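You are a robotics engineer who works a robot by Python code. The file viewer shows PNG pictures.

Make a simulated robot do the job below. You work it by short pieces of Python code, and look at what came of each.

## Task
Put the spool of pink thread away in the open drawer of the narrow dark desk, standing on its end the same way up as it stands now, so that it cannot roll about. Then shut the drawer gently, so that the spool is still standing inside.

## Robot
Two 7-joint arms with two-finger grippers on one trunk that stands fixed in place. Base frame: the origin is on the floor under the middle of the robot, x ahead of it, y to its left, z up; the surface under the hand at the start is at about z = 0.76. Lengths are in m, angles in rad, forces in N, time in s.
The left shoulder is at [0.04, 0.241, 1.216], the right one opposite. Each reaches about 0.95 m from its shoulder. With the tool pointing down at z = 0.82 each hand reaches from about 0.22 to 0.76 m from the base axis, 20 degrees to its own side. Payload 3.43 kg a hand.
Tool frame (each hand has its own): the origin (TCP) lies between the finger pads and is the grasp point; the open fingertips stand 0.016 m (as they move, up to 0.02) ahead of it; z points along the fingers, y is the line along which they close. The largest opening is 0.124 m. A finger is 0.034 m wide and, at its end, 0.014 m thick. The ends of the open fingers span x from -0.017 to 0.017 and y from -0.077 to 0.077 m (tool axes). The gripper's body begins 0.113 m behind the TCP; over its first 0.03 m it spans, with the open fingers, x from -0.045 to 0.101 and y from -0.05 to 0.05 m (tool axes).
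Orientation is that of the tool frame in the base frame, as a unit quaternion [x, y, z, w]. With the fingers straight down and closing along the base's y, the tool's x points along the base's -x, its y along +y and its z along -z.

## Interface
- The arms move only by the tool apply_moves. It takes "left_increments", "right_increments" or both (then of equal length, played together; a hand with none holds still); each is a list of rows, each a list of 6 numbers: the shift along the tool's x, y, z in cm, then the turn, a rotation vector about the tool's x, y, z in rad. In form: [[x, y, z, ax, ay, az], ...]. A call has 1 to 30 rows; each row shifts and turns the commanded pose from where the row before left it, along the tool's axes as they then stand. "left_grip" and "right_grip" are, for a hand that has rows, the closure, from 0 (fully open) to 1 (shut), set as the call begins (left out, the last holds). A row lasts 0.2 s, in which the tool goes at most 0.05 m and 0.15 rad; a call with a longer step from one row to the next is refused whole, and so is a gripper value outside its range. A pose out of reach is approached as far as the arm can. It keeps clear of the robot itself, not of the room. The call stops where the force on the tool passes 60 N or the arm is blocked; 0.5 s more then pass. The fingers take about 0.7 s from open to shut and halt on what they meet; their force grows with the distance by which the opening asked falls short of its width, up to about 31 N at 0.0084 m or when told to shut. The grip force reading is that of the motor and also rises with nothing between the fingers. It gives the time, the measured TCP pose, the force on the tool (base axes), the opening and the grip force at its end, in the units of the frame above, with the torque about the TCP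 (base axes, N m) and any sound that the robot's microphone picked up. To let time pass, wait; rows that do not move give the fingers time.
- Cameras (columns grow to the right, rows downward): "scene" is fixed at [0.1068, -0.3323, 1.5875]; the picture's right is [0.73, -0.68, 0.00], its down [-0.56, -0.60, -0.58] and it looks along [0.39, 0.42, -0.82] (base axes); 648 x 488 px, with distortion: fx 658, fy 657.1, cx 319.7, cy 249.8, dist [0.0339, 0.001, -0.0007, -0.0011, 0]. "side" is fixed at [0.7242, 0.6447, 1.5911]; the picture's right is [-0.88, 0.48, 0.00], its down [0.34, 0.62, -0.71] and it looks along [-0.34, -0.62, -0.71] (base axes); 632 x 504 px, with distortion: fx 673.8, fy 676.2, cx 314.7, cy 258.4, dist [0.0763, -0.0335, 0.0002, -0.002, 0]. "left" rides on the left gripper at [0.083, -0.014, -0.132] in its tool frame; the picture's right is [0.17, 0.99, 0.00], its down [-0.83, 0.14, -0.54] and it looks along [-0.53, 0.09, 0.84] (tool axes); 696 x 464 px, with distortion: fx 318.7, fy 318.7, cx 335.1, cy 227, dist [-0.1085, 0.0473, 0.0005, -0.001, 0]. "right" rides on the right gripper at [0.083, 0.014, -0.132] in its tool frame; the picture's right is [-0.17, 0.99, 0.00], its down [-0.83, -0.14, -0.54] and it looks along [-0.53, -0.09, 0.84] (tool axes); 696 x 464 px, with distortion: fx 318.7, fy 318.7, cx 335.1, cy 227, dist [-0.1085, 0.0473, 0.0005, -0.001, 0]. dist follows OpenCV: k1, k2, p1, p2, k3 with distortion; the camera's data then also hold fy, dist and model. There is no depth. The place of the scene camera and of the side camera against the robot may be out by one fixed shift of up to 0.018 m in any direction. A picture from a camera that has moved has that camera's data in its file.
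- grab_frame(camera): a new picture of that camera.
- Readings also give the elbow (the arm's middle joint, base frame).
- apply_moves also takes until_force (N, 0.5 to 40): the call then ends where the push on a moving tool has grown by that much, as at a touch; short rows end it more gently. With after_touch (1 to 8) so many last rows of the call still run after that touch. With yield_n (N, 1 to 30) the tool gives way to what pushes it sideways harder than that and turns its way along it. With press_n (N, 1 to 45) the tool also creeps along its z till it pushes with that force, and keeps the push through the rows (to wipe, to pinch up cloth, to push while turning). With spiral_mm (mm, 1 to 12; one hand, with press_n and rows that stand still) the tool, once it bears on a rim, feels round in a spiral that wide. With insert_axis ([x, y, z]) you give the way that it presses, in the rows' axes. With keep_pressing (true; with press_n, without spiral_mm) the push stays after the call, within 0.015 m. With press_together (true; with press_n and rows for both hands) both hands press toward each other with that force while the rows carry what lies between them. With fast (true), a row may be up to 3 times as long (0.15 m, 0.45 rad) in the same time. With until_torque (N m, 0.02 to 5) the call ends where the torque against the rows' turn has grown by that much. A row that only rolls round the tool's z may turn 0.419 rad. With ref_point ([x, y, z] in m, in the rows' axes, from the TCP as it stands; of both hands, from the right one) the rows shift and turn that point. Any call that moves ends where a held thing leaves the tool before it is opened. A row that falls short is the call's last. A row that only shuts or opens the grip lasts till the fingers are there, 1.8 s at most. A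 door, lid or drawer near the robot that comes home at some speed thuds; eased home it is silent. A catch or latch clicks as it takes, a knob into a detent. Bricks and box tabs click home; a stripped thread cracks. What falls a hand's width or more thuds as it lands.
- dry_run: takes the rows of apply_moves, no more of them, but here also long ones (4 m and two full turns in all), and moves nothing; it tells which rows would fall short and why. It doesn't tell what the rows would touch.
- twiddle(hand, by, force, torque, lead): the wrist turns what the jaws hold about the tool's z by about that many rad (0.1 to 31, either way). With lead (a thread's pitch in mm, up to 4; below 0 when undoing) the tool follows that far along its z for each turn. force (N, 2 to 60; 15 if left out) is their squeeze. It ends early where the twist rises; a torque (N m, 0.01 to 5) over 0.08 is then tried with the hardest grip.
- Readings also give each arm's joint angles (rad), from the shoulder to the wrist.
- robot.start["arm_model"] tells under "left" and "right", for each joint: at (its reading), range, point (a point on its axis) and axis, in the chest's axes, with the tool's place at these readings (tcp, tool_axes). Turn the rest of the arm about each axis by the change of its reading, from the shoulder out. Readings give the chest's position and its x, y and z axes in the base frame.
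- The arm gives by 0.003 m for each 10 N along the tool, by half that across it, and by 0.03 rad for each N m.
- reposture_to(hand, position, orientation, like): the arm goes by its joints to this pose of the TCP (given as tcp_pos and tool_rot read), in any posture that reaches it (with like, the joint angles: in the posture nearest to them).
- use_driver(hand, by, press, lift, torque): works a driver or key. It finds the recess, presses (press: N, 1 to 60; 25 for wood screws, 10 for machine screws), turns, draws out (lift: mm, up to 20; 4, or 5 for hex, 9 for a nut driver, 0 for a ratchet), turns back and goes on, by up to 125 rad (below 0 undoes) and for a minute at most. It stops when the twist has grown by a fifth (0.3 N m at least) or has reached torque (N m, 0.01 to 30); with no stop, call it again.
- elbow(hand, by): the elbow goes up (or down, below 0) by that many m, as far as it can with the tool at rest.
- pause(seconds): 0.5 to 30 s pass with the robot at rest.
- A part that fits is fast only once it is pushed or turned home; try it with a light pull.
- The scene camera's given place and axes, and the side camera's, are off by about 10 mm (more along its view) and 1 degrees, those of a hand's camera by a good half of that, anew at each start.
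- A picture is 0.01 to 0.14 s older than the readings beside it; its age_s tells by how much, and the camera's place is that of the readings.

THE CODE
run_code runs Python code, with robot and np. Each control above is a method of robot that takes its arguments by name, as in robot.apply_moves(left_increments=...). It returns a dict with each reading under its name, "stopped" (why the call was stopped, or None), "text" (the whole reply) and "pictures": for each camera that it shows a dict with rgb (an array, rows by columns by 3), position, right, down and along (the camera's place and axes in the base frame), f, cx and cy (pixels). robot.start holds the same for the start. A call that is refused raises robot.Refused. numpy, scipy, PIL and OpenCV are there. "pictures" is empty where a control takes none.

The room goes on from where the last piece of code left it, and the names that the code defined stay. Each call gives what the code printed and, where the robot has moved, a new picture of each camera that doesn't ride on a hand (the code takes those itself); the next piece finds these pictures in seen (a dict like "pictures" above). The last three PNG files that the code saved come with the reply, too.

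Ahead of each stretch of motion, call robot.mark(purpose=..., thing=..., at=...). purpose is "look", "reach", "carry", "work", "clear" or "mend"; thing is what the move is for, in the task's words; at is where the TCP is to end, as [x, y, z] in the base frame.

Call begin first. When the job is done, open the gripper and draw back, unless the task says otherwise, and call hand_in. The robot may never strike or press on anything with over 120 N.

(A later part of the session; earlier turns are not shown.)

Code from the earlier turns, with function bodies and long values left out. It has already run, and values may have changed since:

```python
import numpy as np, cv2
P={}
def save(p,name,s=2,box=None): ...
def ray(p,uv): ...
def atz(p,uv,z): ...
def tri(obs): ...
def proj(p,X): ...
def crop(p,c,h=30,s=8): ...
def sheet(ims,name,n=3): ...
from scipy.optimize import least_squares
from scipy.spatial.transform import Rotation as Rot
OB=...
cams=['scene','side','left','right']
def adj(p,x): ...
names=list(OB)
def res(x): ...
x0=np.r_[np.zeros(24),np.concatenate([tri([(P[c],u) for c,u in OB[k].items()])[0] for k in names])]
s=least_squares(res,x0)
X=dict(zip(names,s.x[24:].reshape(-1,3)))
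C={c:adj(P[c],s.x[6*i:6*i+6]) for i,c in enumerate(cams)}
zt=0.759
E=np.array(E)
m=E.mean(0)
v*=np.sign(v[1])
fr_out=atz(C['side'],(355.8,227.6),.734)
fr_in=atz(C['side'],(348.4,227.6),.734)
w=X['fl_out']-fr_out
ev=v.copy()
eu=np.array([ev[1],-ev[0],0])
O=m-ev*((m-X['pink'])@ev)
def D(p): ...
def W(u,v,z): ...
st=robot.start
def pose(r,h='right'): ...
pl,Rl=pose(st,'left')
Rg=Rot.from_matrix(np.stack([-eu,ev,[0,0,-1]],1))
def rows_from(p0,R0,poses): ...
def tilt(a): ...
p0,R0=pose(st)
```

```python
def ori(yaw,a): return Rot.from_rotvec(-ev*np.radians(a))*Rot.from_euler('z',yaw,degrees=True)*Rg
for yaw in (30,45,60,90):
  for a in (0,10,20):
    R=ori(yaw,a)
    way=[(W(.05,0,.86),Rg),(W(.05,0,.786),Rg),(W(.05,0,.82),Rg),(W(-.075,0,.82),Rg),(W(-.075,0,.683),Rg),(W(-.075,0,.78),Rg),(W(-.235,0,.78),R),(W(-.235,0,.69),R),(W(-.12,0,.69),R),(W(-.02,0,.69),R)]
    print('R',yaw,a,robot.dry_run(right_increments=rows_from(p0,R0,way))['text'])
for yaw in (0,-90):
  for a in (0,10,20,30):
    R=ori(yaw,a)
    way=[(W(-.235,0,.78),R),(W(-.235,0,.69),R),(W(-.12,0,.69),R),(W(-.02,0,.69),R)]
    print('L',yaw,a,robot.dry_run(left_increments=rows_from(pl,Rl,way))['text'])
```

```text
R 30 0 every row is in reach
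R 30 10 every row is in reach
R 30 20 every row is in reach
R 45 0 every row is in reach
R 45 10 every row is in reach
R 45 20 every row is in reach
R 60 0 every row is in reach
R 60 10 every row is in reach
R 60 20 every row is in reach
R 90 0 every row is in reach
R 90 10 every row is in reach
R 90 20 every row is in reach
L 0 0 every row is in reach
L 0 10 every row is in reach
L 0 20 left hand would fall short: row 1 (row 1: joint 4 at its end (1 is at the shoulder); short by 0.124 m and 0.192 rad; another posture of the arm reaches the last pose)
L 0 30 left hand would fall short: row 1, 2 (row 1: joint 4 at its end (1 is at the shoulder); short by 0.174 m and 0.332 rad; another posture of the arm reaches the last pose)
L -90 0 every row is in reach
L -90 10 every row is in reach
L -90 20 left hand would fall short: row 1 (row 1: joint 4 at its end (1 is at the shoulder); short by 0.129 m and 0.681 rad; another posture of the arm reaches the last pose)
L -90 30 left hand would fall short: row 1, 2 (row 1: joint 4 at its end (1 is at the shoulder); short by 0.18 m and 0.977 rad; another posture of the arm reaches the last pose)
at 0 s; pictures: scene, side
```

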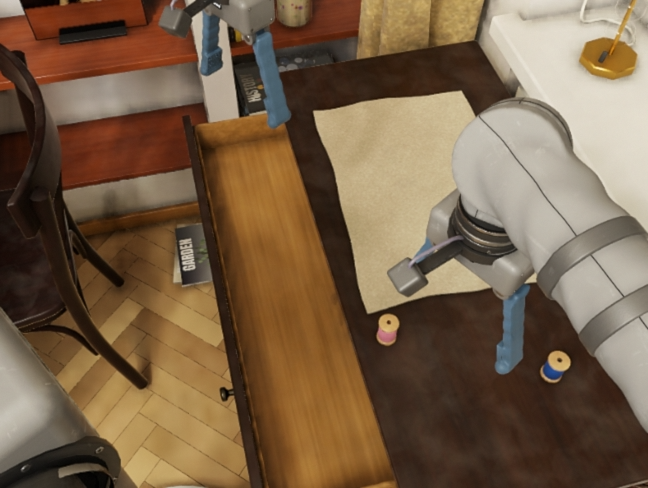

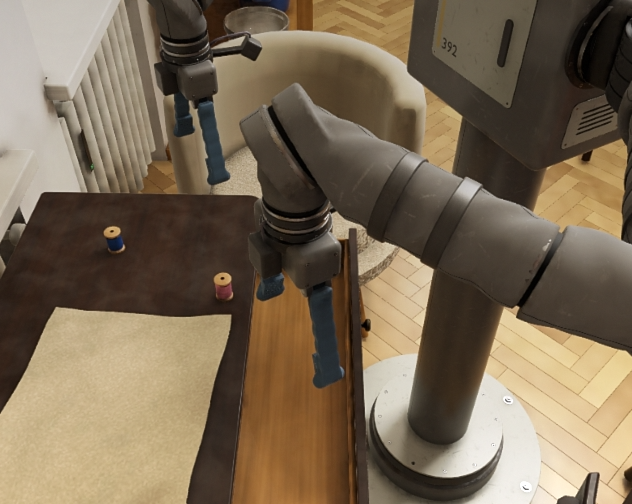

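```python
from scipy.spatial.transform import Slerp
last=st
def show(r):
    global last
    last=r
    p,R=pose(r)
    print('t',r['t'],'stop',r['stopped'],'p',p,'D',D(p),'q',R.as_quat(),'F',r['right_force'],'T',r['right_wrist_torque'],'w',r['right_gripper_width'],'gf',r['right_grasp_force'],'j',r['right_joint angles'],'elb',r['right_elbow'])
    for l in r['text'].split('\n'):
        if not l.startswith(('left_','right_','chest','t:')): print('  >',l)
def line(p1,R1,n,ease=True):
    p0,R0=pose(last);sl=Slerp([0,1],Rot.concatenate([R0,R1]))
    t=np.arange(1,n+1)/n
    s=(1-np.cos(np.pi*t))/2 if ease else t
    return rows_from(p0,R0,[(p0+(p1-p0)*a,sl(min(a,1))) for a in s])
Rd=Rot.from_quat([0,1,0,0])
tgt=np.array([.4811,-.0801,.845])
robot.mark(purpose='reach',thing='spool of pink thread',at=[.4811,-.0801,.787])
r=robot.apply_moves(right_increments=line(tgt,Rd,8),right_grip=0.48);show(r)
H1=robot.grab_frame(camera='right')['pictures']['right'];r1=r
save(H1,'a.png')
print(proj(H1,X['pink']))
crop(H1,proj(H1,X['pink'])[0],50,8).save('b.png')
```

```text
t 2.1 stop None p [ 0.4808 -0.079   0.8442] D [0.0492 0.0008 0.8442] q [ 0.001  1.     0.001 -0.001] F [-0.5, 0.2, -0.5] T [0.0, -0.01, -0.04] w 0.0644 gf 0.0 j [1.264, 0.501, -1.534, 1.789, 1.868, -1.843, 1.874] elb [0.3619, -0.3909, 1.115]
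  > right joints allow a turn about the tool's z of: [1.222, -5.061]
[[332.3629 184.9229]]
at 2 s; pictures: scene, side, a.png, b.png
```

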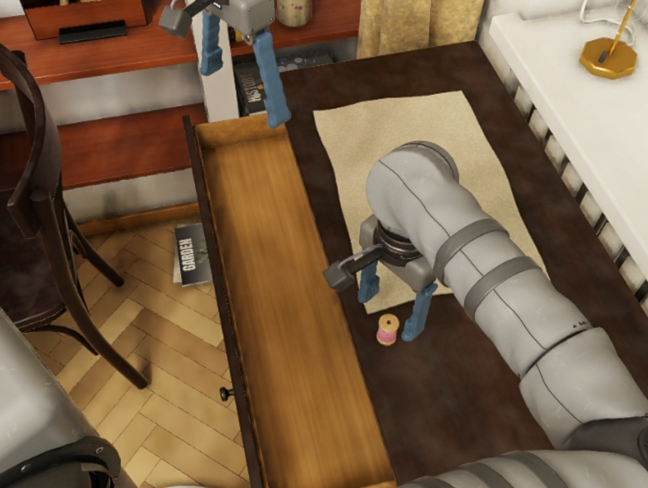

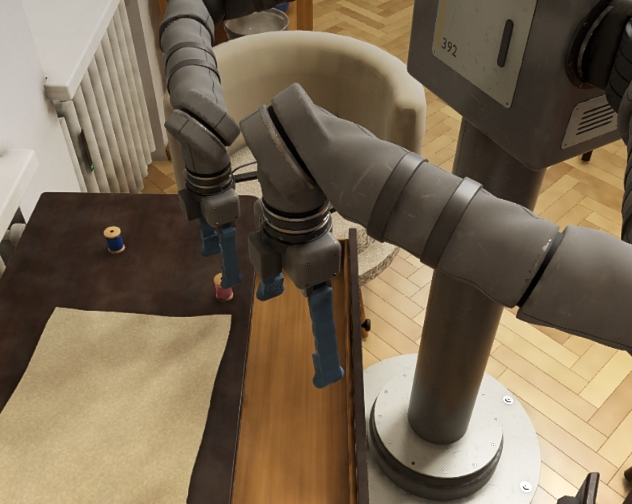

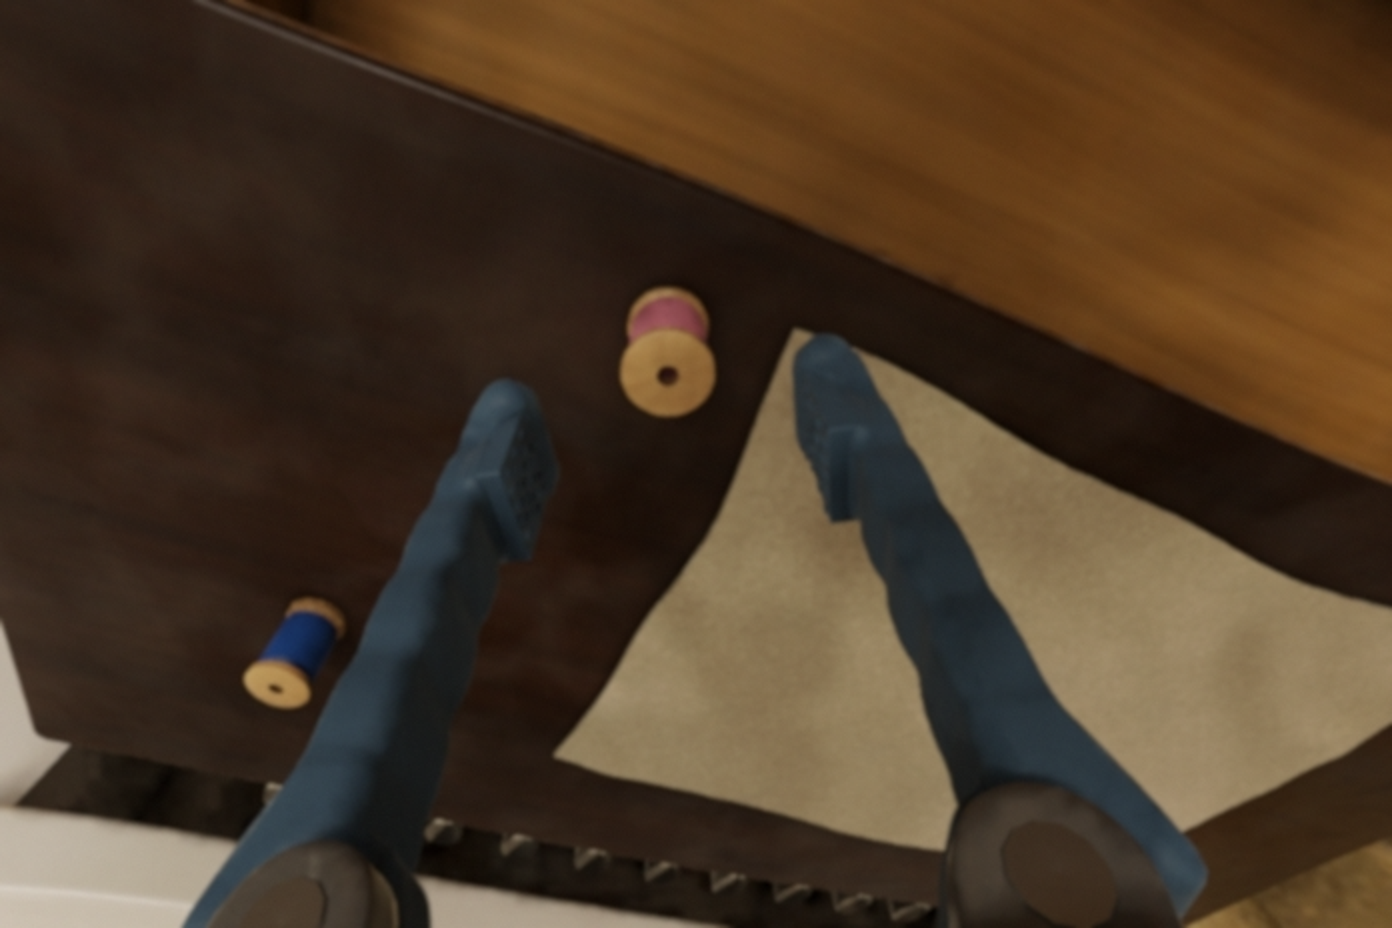

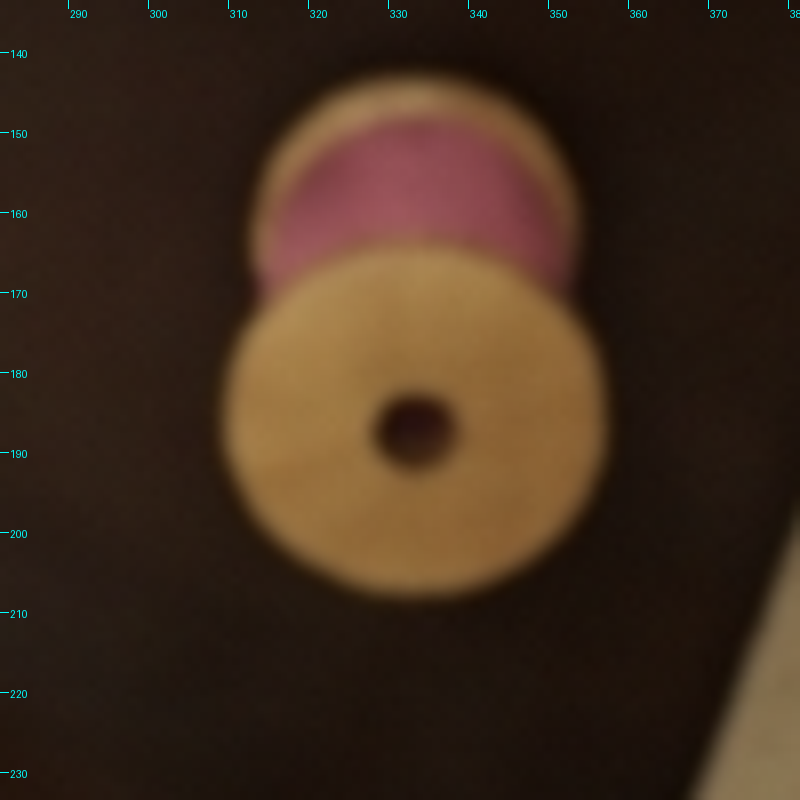

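```python
xr=s.x[18:24]
H1a=adj(H1,xr)
print(tri([(H1,(333.4,187.5)),(P['right'],OB['pink']['right'])]),tri([(H1a,(333.4,187.5)),(C['right'],OB['pink']['right'])]))
print(atz(H1,(333.4,187.5),.801),atz(H1a,(333.4,187.5),.801))
print(tri([(H1a,(396.5,163)),(C['right'],OB['c1']['right'])]))
p,R=pose(r1)
for cam in (H1,H1a):
  for uv,y in [((245,238),-.032),((265,278.5),-.032),((264,209),-.032),((279,240),-.032),((414,215),.032),((415.5,260),.032),((398,180),.032)]:
    o,d=ray(cam,uv);o=R.inv().apply(o-p);d=R.inv().apply(d);print(uv,o+d*(y-o[1])/d[1])
sheet([crop(seen['scene'],(395,305),60,6),crop(seen['side'],(222,262),60,6)],'a.png',2)
for c in ('scene','side'):
    print(c,proj(C[c],[p+R.apply([x,y,.018]) for x in (-.017,.017) for y in (-.039,.039)]))
```

```text
(array([ 0.4835, -0.08  ,  0.7994]), [0.0001, 0.0001]) (array([ 0.4836, -0.0783,  0.7954]), [0.0005, 0.0005])
[ 0.4829 -0.0798  0.801 ] [ 0.4815 -0.0777  0.801 ]
(array([ 0.4911, -0.0331,  0.7524]), [0.0008, 0.0008])
(245, 238) [ 0.0176 -0.032  -0.0319]
(265, 278.5) [-0.0074 -0.032  -0.0278]
(264, 209) [ 0.0126 -0.032  -0.0001]
(279, 240) [-0.0112 -0.032   0.0074]
(414, 215) [ 0.022   0.032  -0.0392]
(415.5, 260) [ 0.0018  0.032  -0.0391]
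(398, 180) [ 0.0196  0.032  -0.0048]
(245, 238) [ 0.0141 -0.032  -0.0234]
(265, 278.5) [-0.0122 -0.032  -0.0187]
(264, 209) [ 0.0089 -0.032   0.0095]
(279, 240) [-0.0161 -0.032   0.0178]
(414, 215) [ 0.0265  0.032  -0.0428]
(415.5, 260) [ 0.0087  0.032  -0.0434]
(398, 180) [ 0.0243  0.032  -0.0114]
scene [[419.4379 323.0001]
 [376.5754 286.918 ]
 [402.2815 338.8359]
 [359.3896 301.6232]]
side [[201.4985 255.529 ]
 [220.7802 286.6147]
 [220.9856 248.4237]
 [240.9157 278.8213]]
at 2 s; pictures: a.png
```

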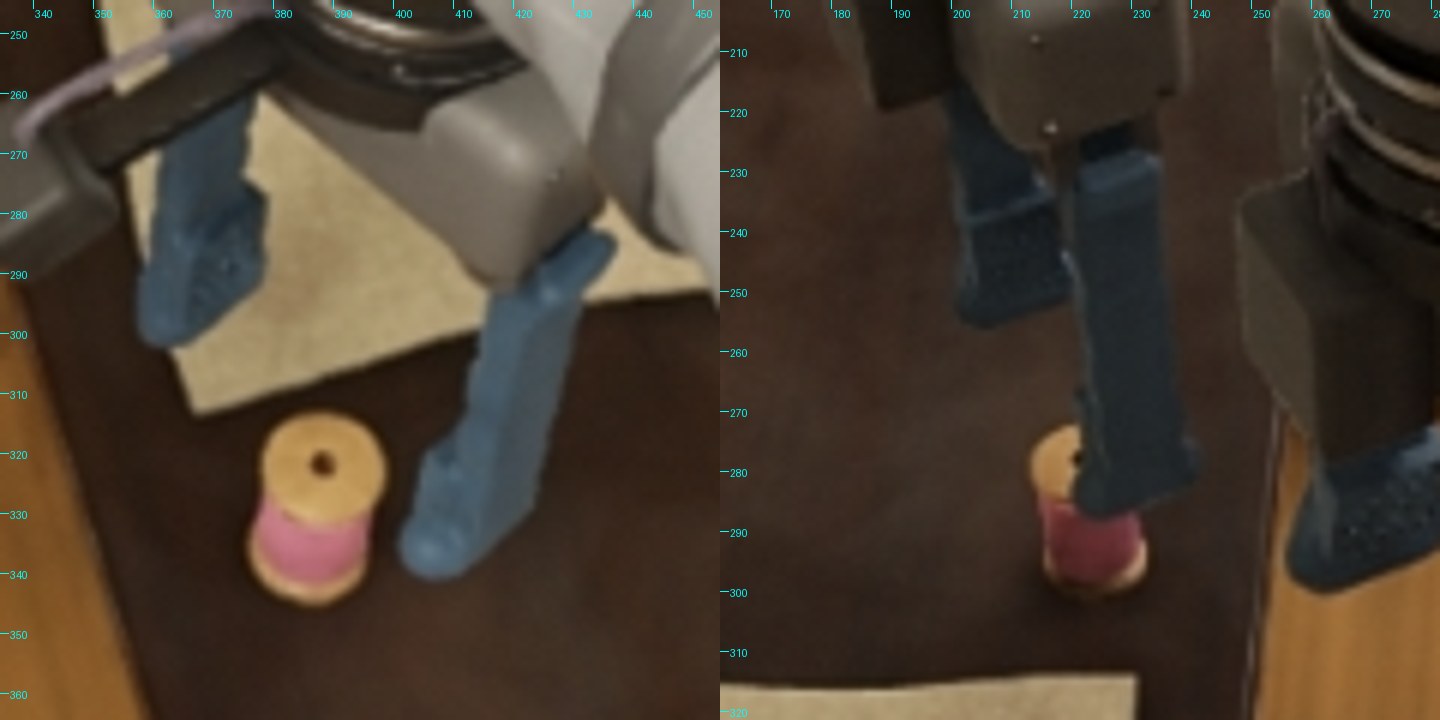

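```python
g=np.array([.482,-.080,.786])
robot.mark(purpose='reach',thing='spool of pink thread',at=g.tolist())
r=robot.apply_moves(right_increments=line(g,Rd,5));show(r)
H2=robot.grab_frame(camera='right')['pictures']['right'];r2=r
save(H2,'a.png')
if r['stopped'] is None and np.linalg.norm(r['right_force'])<3 and np.linalg.norm(pose(r)[0]-g)<.003:
    r=robot.apply_moves(right_increments=[[0]*6],right_grip=0.83);show(r)
    H3=robot.grab_frame(camera='right')['pictures']['right'];r3=r
    save(H3,'b.png')
```

```text
t 3.6 stop None p [ 0.4823 -0.0819  0.7857] D [ 0.0519 -0.0009  0.7857] q [0.001 1.    0.001 0.   ] F [0.0, 1.0, 0.1] T [0.01, 0.01, -0.02] w 0.0644 gf 0.0 j [1.157, 0.483, -1.546, 1.716, 1.726, -1.756, 1.792] elb [0.3523, -0.3836, 1.0814]
  > right joints allow a turn about the tool's z of: [1.222, -4.712]
t 4.8 stop None p [ 0.4823 -0.0821  0.7857] D [ 0.052  -0.0011  0.7857] q [ 0.001  1.    -0.001  0.001] F [0.7, 1.1, 0.2] T [-0.01, 0.0, 0.0] w 0.0213 gf 0.0 j [1.157, 0.483, -1.548, 1.717, 1.723, -1.758, 1.796] elb [0.3501, -0.3848, 1.0789]
  > right joints allow a turn about the tool's z of: [1.222, -4.712]
at 5 s; pictures: scene, side, a.png, b.png
```

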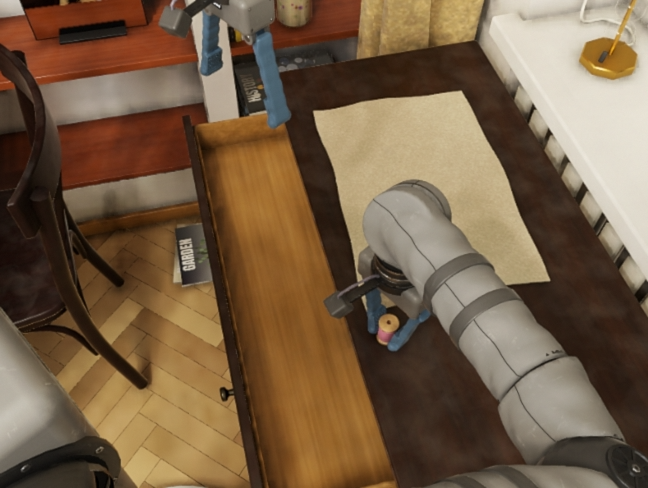

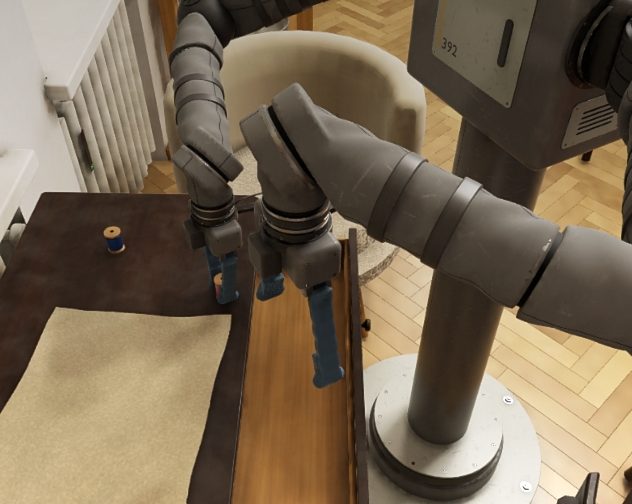

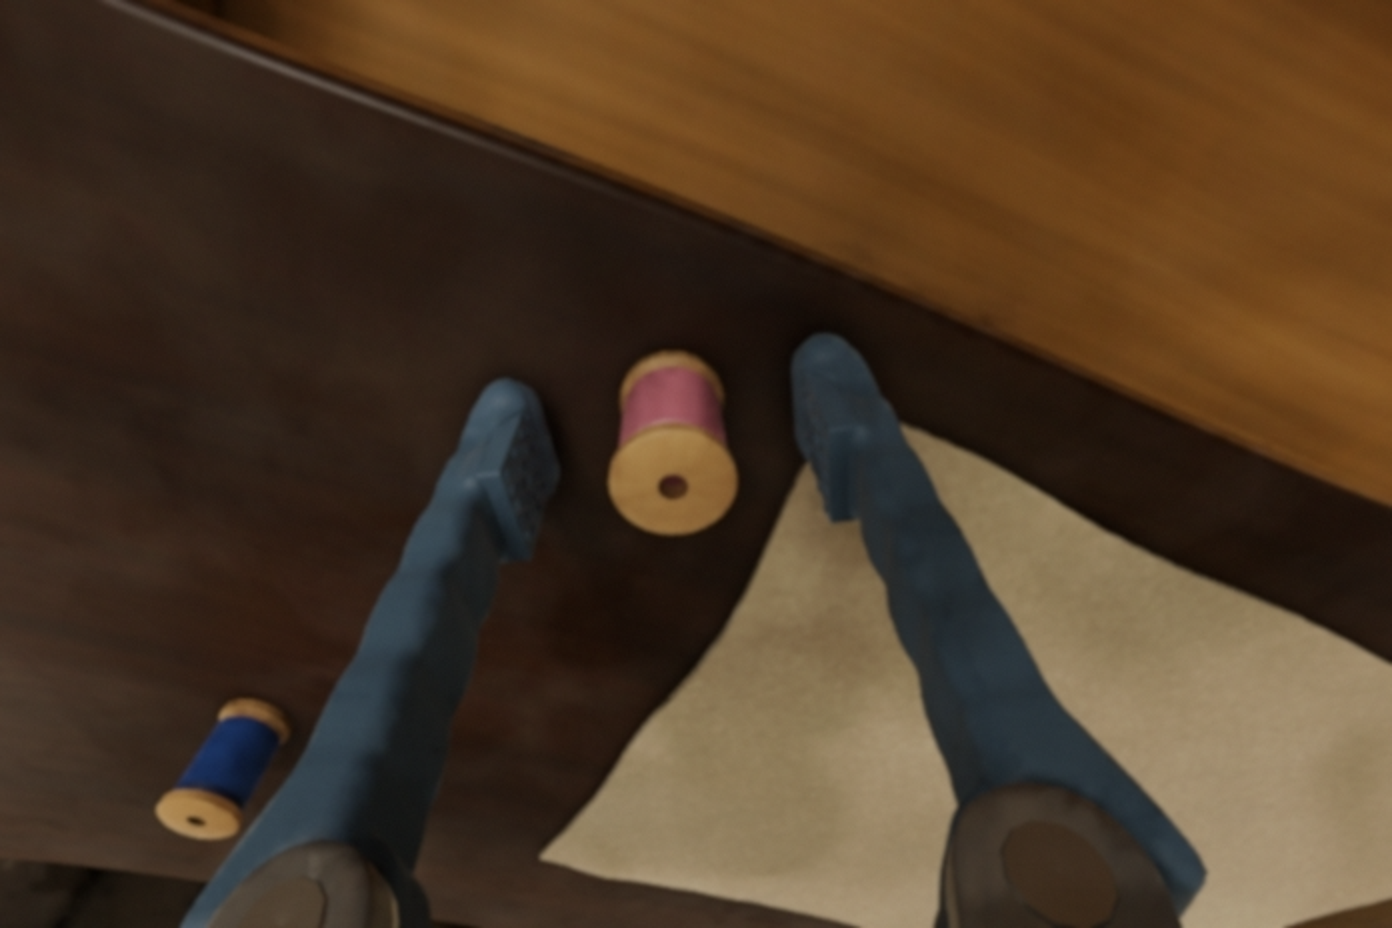

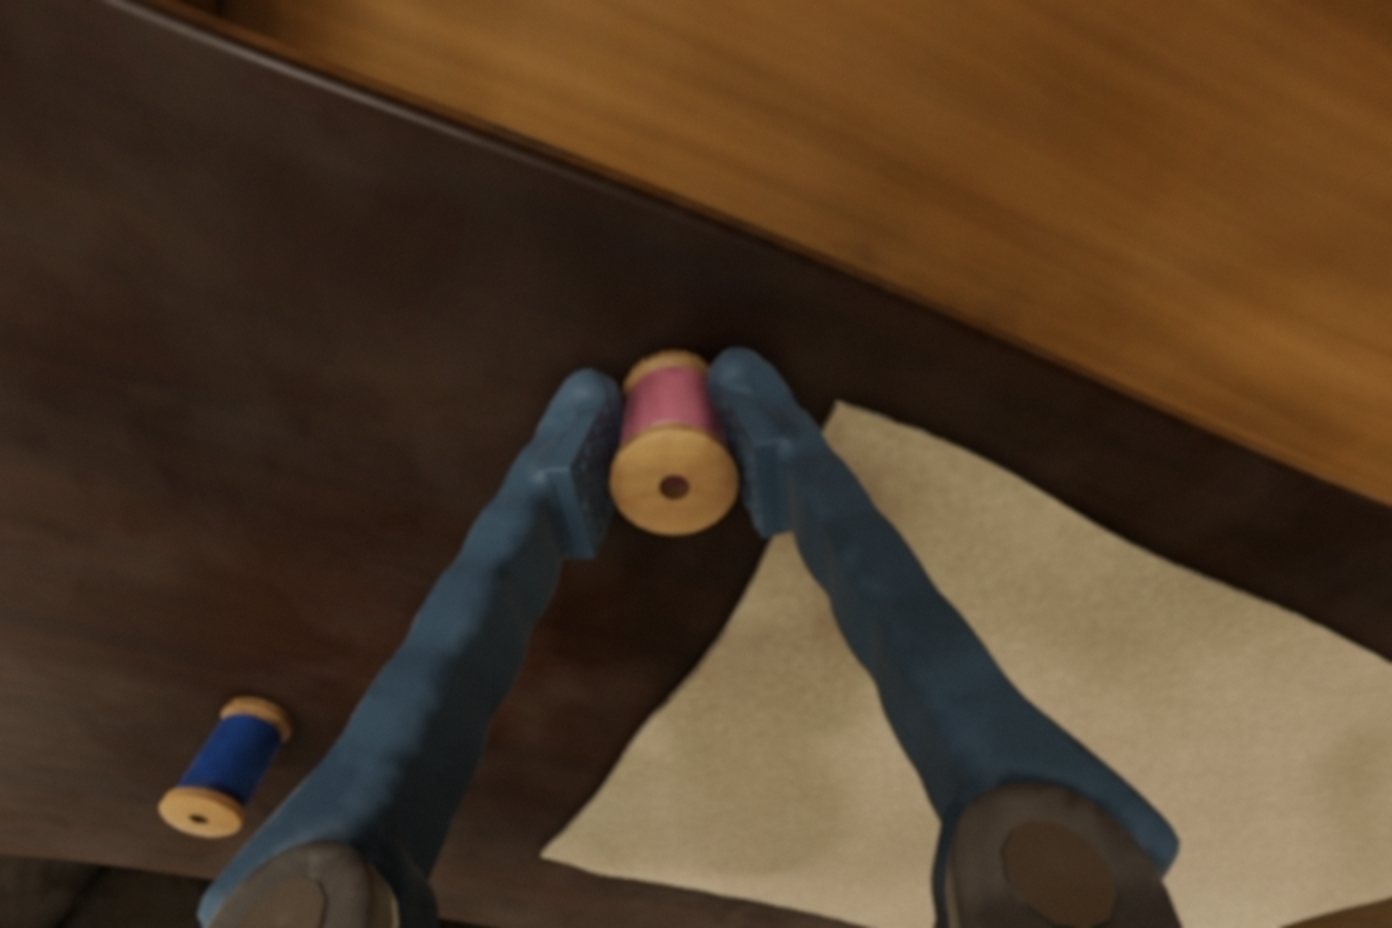

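```python
r=robot.apply_moves(right_increments=[[0]*6],right_grip=0.89);show(r)
H4=robot.grab_frame(camera='right')['pictures']['right'];r4=r
sc=robot.grab_frame(camera='scene')['pictures']['scene']
sheet([crop(H3,(337,225),70,5),crop(H4,(337,225),70,5),crop(sc,(390,328),35,10),crop(robot.grab_frame(camera='side')['pictures']['side'],(224,280),35,10)],'a.png',2)
```

```text
t 5.4 stop None p [ 0.4823 -0.082   0.7857] D [ 0.052  -0.001   0.7857] q [ 0.001  1.    -0.001  0.001] F [0.3, -0.1, 0.1] T [0.02, 0.0, 0.04] w 0.0165 gf 7.3 j [1.159, 0.483, -1.548, 1.717, 1.723, -1.758, 1.796] elb [0.3501, -0.3848, 1.0789]
  > right joints allow a turn about the tool's z of: [1.222, -4.712]
at 5 s; pictures: scene, side, a.png
```

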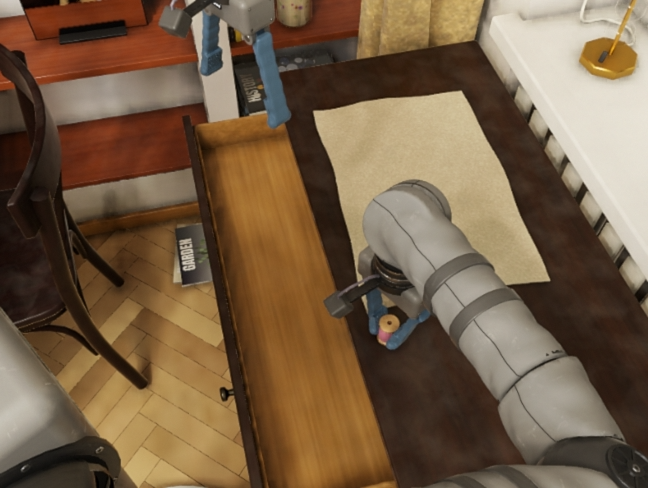

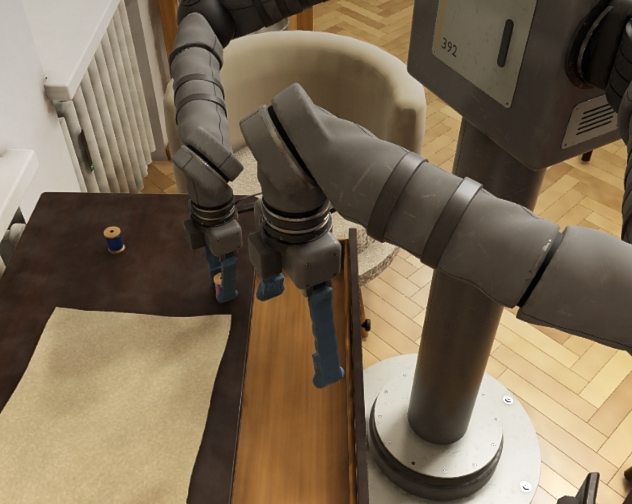

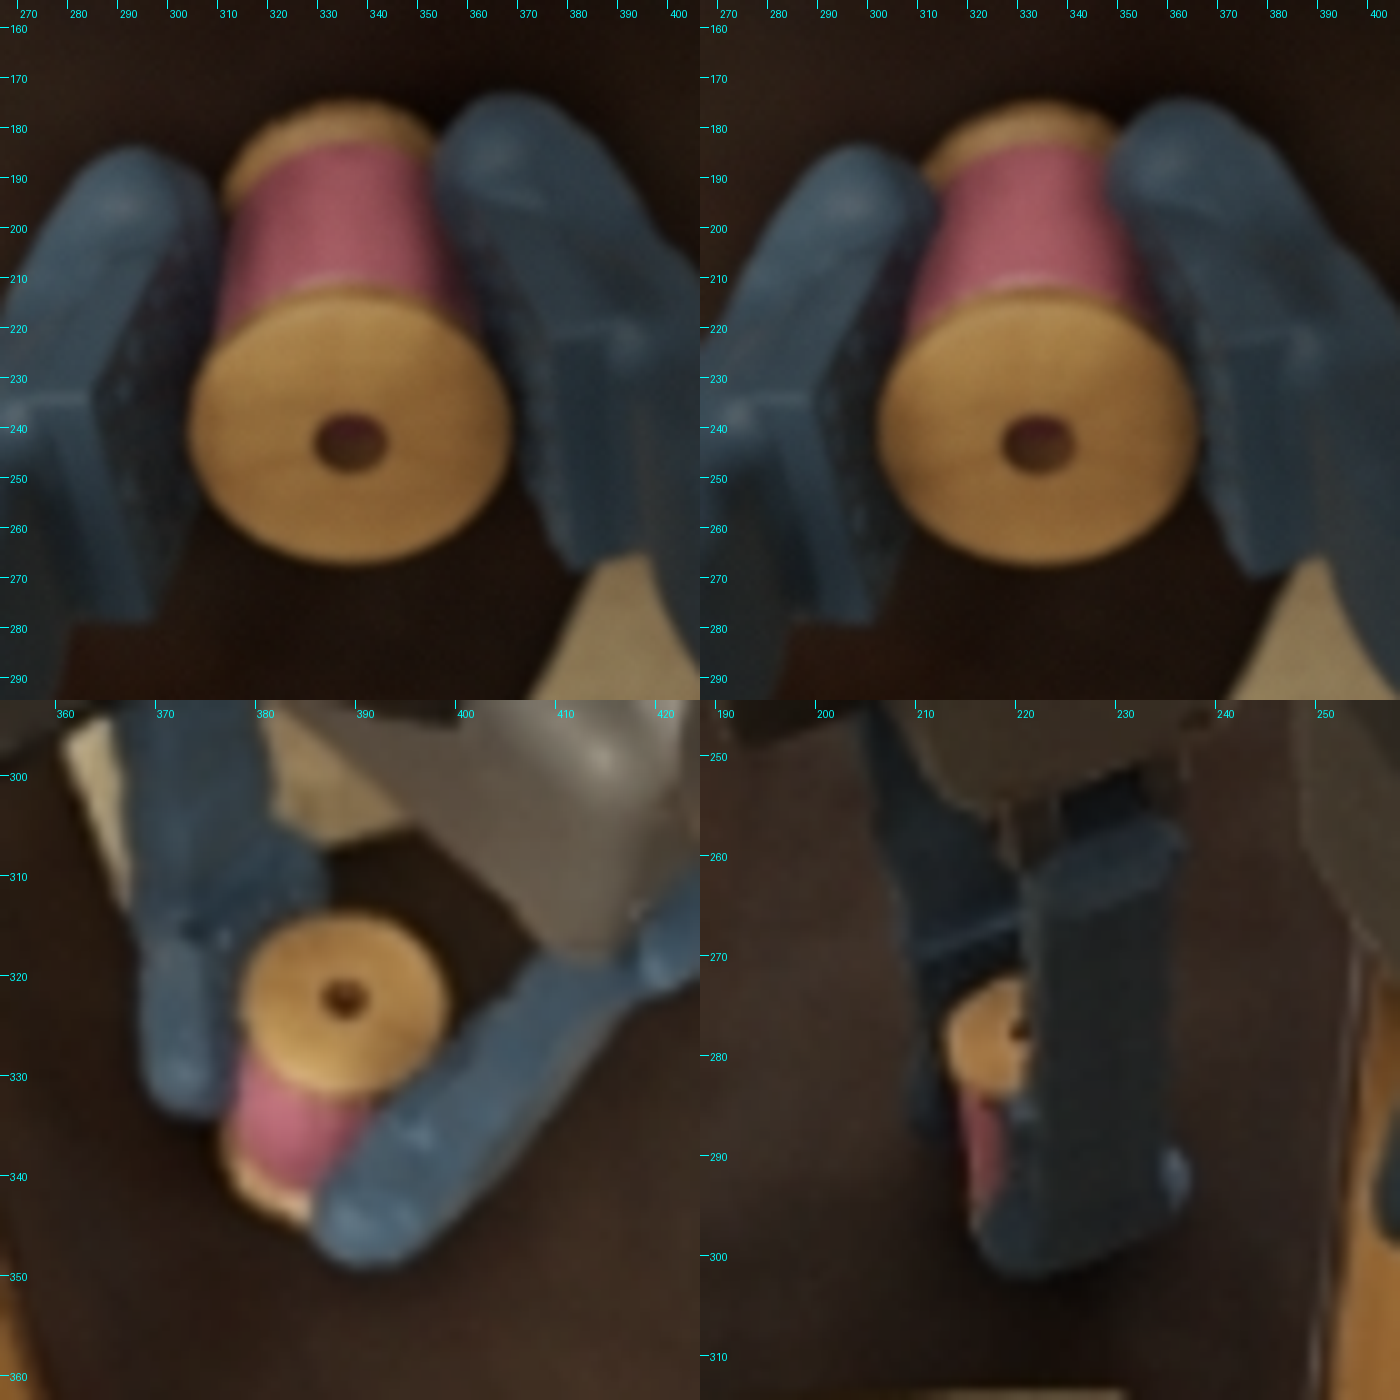

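```python
from scipy.interpolate import PchipInterpolator
def curve(pts,n):
    pts=np.array(pts);d=np.r_[0,np.cumsum(np.linalg.norm(np.diff(pts,axis=0),axis=1))]
    f=PchipInterpolator(d/d[-1],pts);t=np.arange(1,n+1)/n;s=(1-np.cos(np.pi*t))/2
    return f(s),s
p,R=pose(last)
pts,ss=curve([p,W(.046,0,.812),W(0,0,.824),W(-.055,0,.812),W(-.075,0,.77),W(-.075,0,.703)],15)
rows=rows_from(p,R,[(q,R) for q in pts])
robot.mark(purpose='carry',thing='spool of pink thread',at=W(-.075,0,.684).tolist())
r=robot.apply_moves(right_increments=rows,right_grip=0.915);show(r)
H5=robot.grab_frame(camera='right')['pictures']['right'];r5=r
save(H5,'a.png')
def G(c): return robot.grab_frame(camera=c)['pictures'][c]
def looks(q,name='b.png',h=35):
    ims=[]
    for c in ('scene','side','left'):
        im=G(c);ims.append(crop(im,proj(C[c],q)[0],h,8))
    sheet(ims,name,3)
looks(pose(r)[0])
```

```text
t 8.8 stop None p [ 0.3722 -0.0173  0.7047] D [-0.0757  0.0005  0.7047] q [ 0.     1.    -0.001  0.001] F [-0.7, -0.6, -0.2] T [0.0, -0.01, -0.03] w 0.0165 gf 17.9 j [0.993, 0.36, -1.686, 1.813, 1.475, -1.698, 2.053] elb [0.3339, -0.3419, 1.019]
  > right joints allow a turn about the tool's z of: [0.873, -5.061]
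at 9 s; pictures: scene, side, a.png, b.png
```

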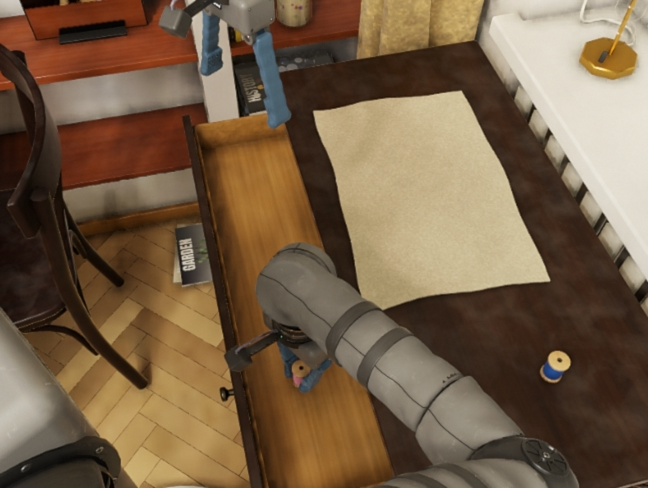

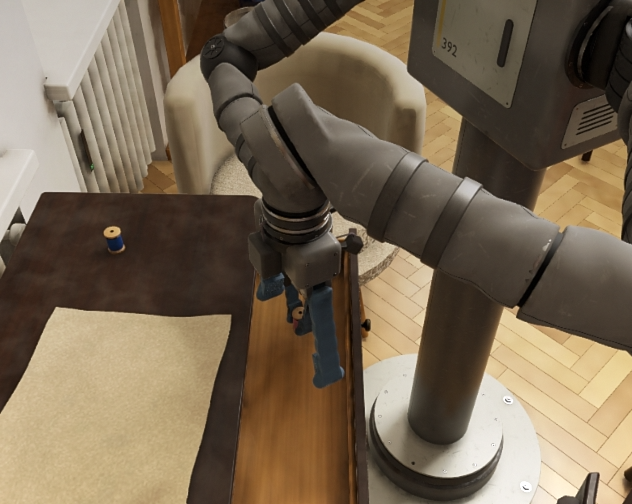

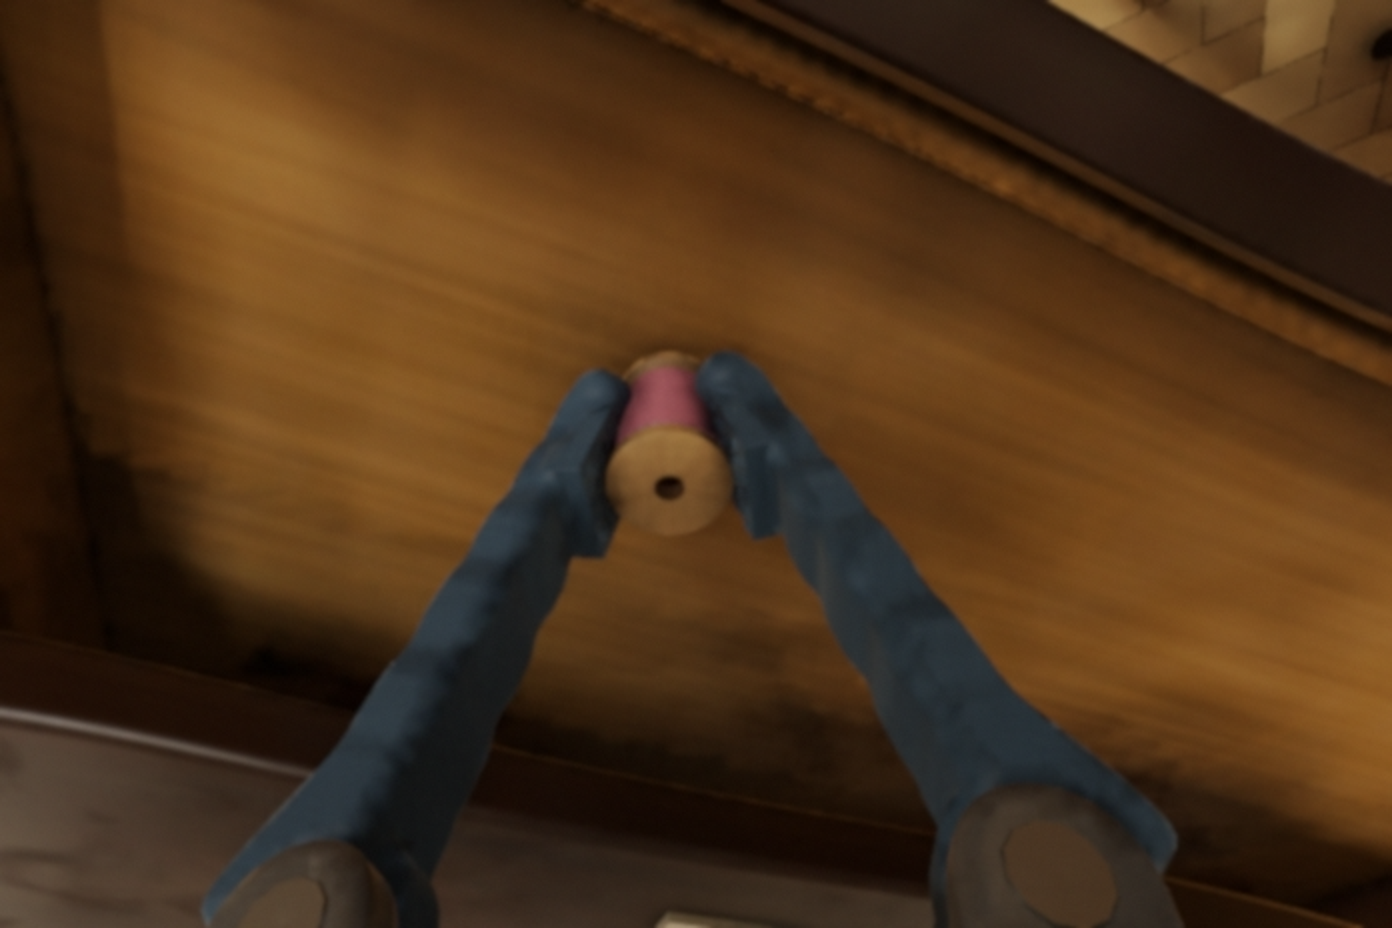

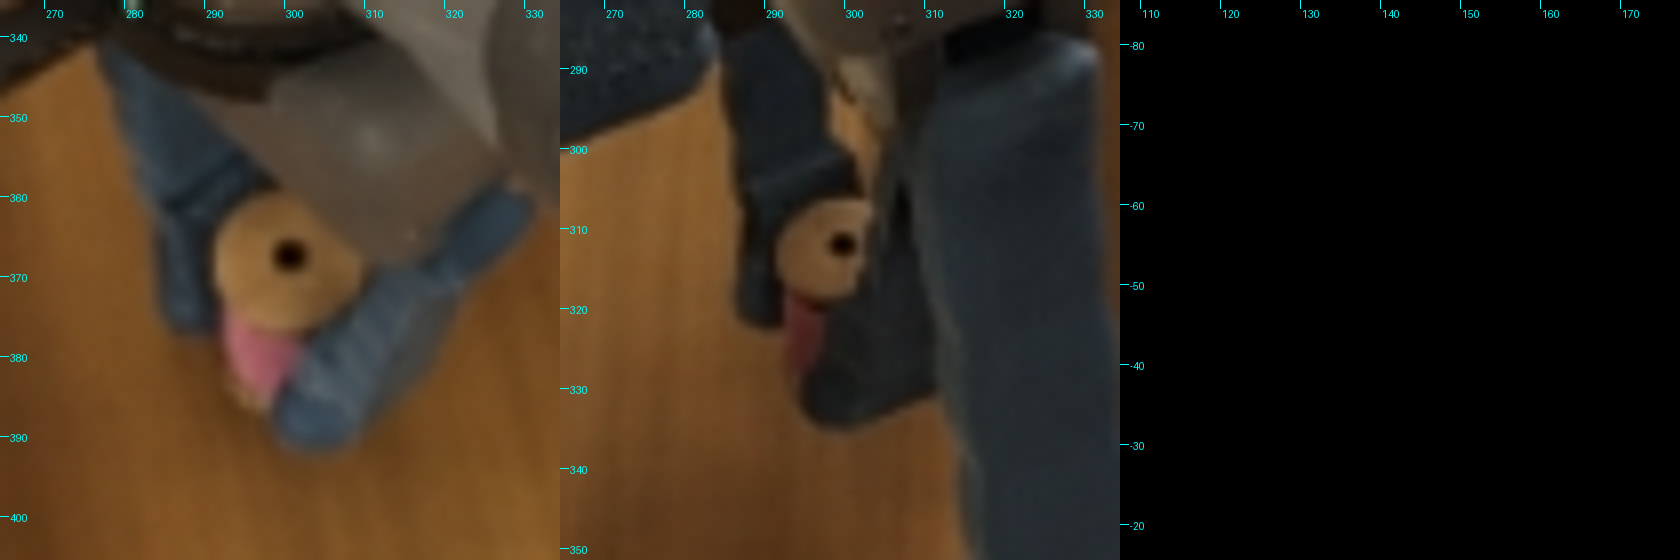

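```python
robot.mark(purpose='carry',thing='spool of pink thread',at=W(-.075,0,.684).tolist())
r=robot.apply_moves(right_increments=[[0,0,.3,0,0,0]]*3+[[0,0,.15,0,0,0]]*18,until_force=2.5);show(r)
H6=G('right');r6=r
sheet([crop(H5,(337,225),70,5),crop(H6,(337,225),70,5)],'a.png',2)
```

```text
t 11.8 stop stopped in row 12 (right hand): the force on the tool changed by as much as was asked; the commanded pose now lies on the row's line, as far along as the tool got p [ 0.3731 -0.0171  0.6848] D [-0.075   0.0011  0.6848] q [ 0.001  1.    -0.001  0.001] F [-0.2, 0.2, 0.8] T [-0.03, 0.0, -0.02] w 0.0165 gf 18.1 j [0.958, 0.353, -1.691, 1.766, 1.429, -1.662, 2.014] elb [0.328, -0.3387, 1.0056]
  > right joints allow a turn about the tool's z of: [1.047, -5.061]
  > stopped in row 12 (right hand): the force on the tool changed by as much as was asked; the commanded pose now lies on the row's line, as far along as the tool got
at 12 s; pictures: scene, side, a.png
```

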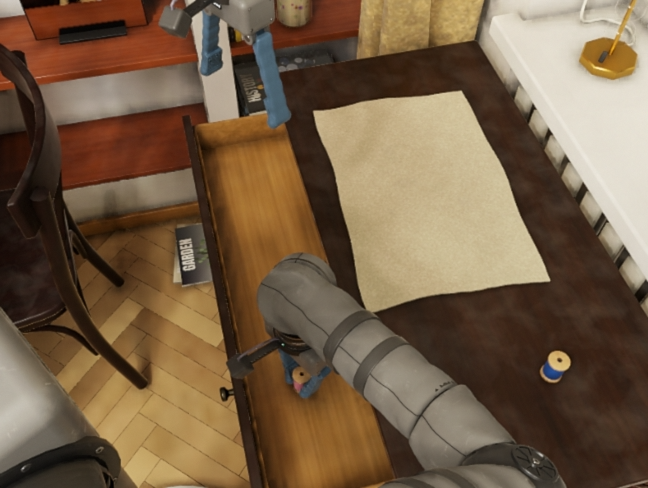

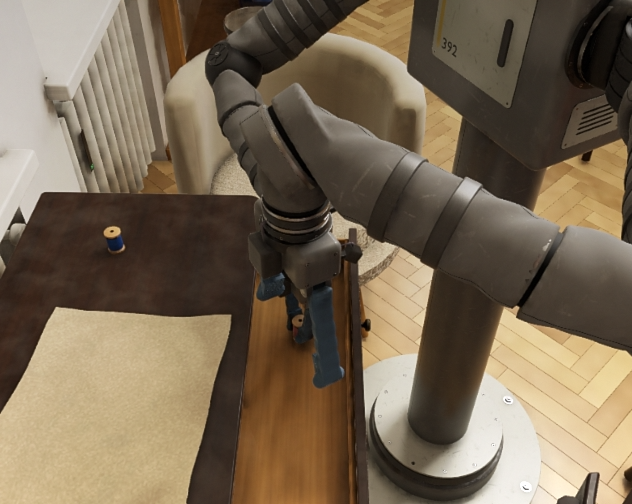

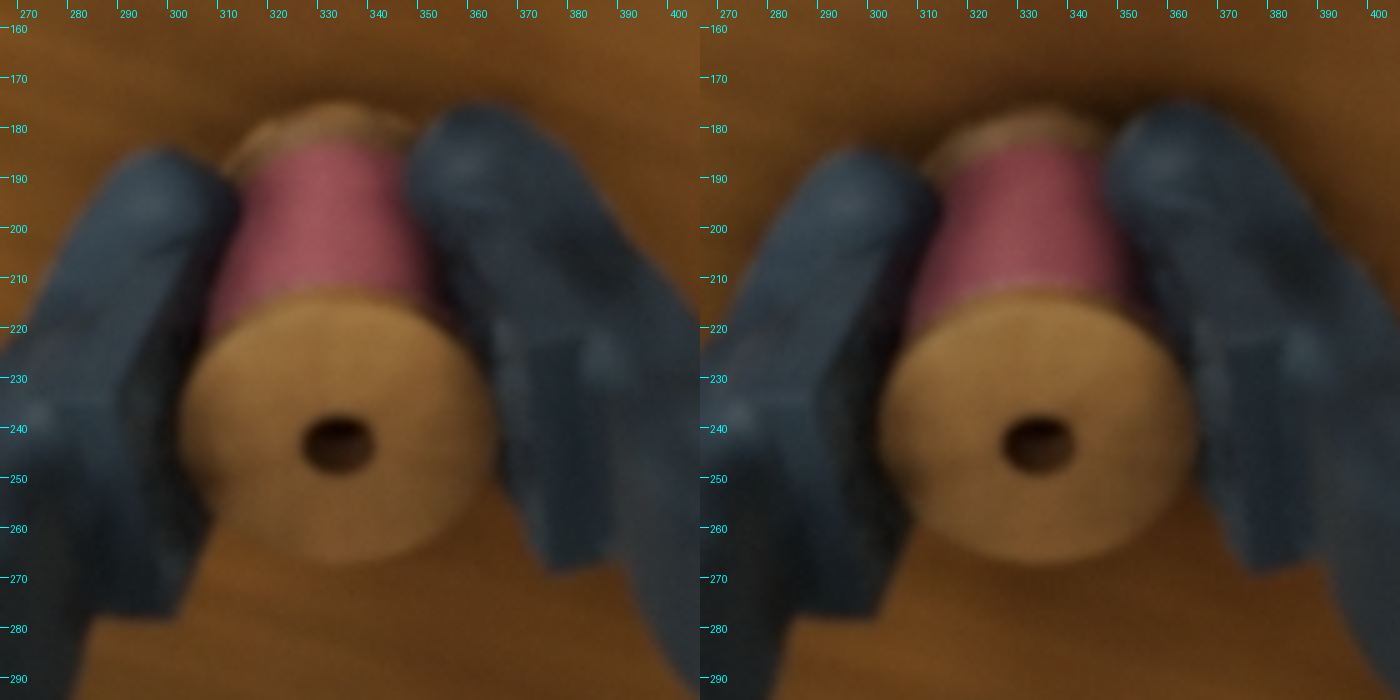

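```python
robot.mark(purpose='clear',thing='spool of pink thread',at=pose(last)[0].tolist())
r=robot.apply_moves(right_increments=[[0]*6],right_grip=0.58);show(r)
H7=G('right');r7=r
save(H7,'a.png')
p,R=pose(r5)
for uv in [(600,370),(575,385),(545,435),(510,495),(450,570),(390,670),(310,770),(205,900),(735,355),(765,380),(830,460),(940,595),(1020,695),(1175,830)]:
    o,d=ray(H5,np.array(uv)/2);o=R.inv().apply(o-p);d=R.inv().apply(d);print(uv,o+d*(.010-o[0])/d[0])
p0,R0=pose(last)
for yaw in (90,):
  for a in (15,20,25,30):
    R=ori(yaw,a)
    way=[(W(-.075,0,.77),R0),(W(-.235,0,.78),R),(W(-.235,0,.69),R),(W(-.12,0,.69),R),(W(-.02,0,.69),R)]
    print('R',yaw,a,robot.dry_run(right_increments=rows_from(p0,R0,way))['text'])
print(D(tri([(C['scene'],(219.7,394)),(C['side'],(370.2,324.5))])[0]))
for uv in [(1050,0),(1390,180),(760,0),(1390,320)]:
    print(D(atz(H5,np.array(uv)/2,.734)))
for uv in [(0,715),(310,775)]: print('edge',D(atz(H5,np.array(uv)/2,.758)))
for uv in [(0,630),(360,712),(600,770),(1300,910)]: print('lower',[D(atz(H5,np.array(uv)/2,z)) for z in (.74,.735,.73)])
```

```text
t 12.5 stop None p [ 0.3731 -0.0172  0.6848] D [-0.075   0.001   0.6848] q [ 0.001  1.    -0.001  0.001] F [-0.7, -1.0, 0.2] T [0.01, 0.02, 0.01] w 0.0523 gf 0.1 j [0.958, 0.353, -1.691, 1.766, 1.429, -1.662, 2.014] elb [0.3262, -0.3374, 1.0058]
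  > right joints allow a turn about the tool's z of: [1.047, -5.061]
(600, 370) [ 0.01   -0.0182  0.0279]
(575, 385) [ 0.01   -0.0244  0.0208]
(545, 435) [ 0.01   -0.0284 -0.0041]
(510, 495) [ 0.01   -0.032  -0.0271]
(450, 570) [ 0.01   -0.0387 -0.0483]
(390, 670) [ 0.01   -0.0421 -0.0702]
(310, 770) [ 0.01   -0.0477 -0.0863]
(205, 900) [ 0.01   -0.0531 -0.1017]
(735, 355) [0.01   0.0189 0.0242]
(765, 380) [0.01   0.0248 0.0071]
(830, 460) [ 0.01    0.0327 -0.0303]
(940, 595) [ 0.01    0.0409 -0.0678]
(1020, 695) [ 0.01    0.0447 -0.0855]
(1175, 830) [ 0.01    0.0525 -0.1024]
R 90 15 every row is in reach
R 90 20 every row is in reach
R 90 25 right hand would fall short: row 2 (row 2: the arm would meet the robot's body; short by 0.006 m and 0.035 rad; another posture of the arm reaches the last pose)
R 90 30 right hand would fall short: row 2 (row 2: the arm would meet the robot's body; short by 0.014 m and 0.105 rad; another posture of the arm reaches the last pose)
[-0.1963  0.0024  0.6895]
[-0.1784  0.0181  0.734 ]
[-0.1777  0.0828  0.734 ]
[-0.1639 -0.0191  0.734 ]
[-0.1617  0.105   0.734 ]
edge [ 0.0081 -0.1235  0.758 ]
edge [ 0.0081 -0.0588  0.758 ]
lower [array([ 0.0071, -0.1384,  0.74  ]), array([ 0.0154, -0.1441,  0.735 ]), array([ 0.0236, -0.1498,  0.73  ])]
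lower [array([ 0.0074, -0.0542,  0.74  ]), array([ 0.0157, -0.0555,  0.735 ]), array([ 0.024 , -0.0569,  0.73  ])]
lower [array([0.0096, 0.0111, 0.74  ]), array([0.018 , 0.0131, 0.735 ]), array([0.0264, 0.0151, 0.73  ])]
lower [array([0.0125, 0.2802, 0.74  ]), array([0.021 , 0.2961, 0.735 ]), array([0.0296, 0.312 , 0.73  ])]
at 13 s; pictures: scene, side, a.png
```

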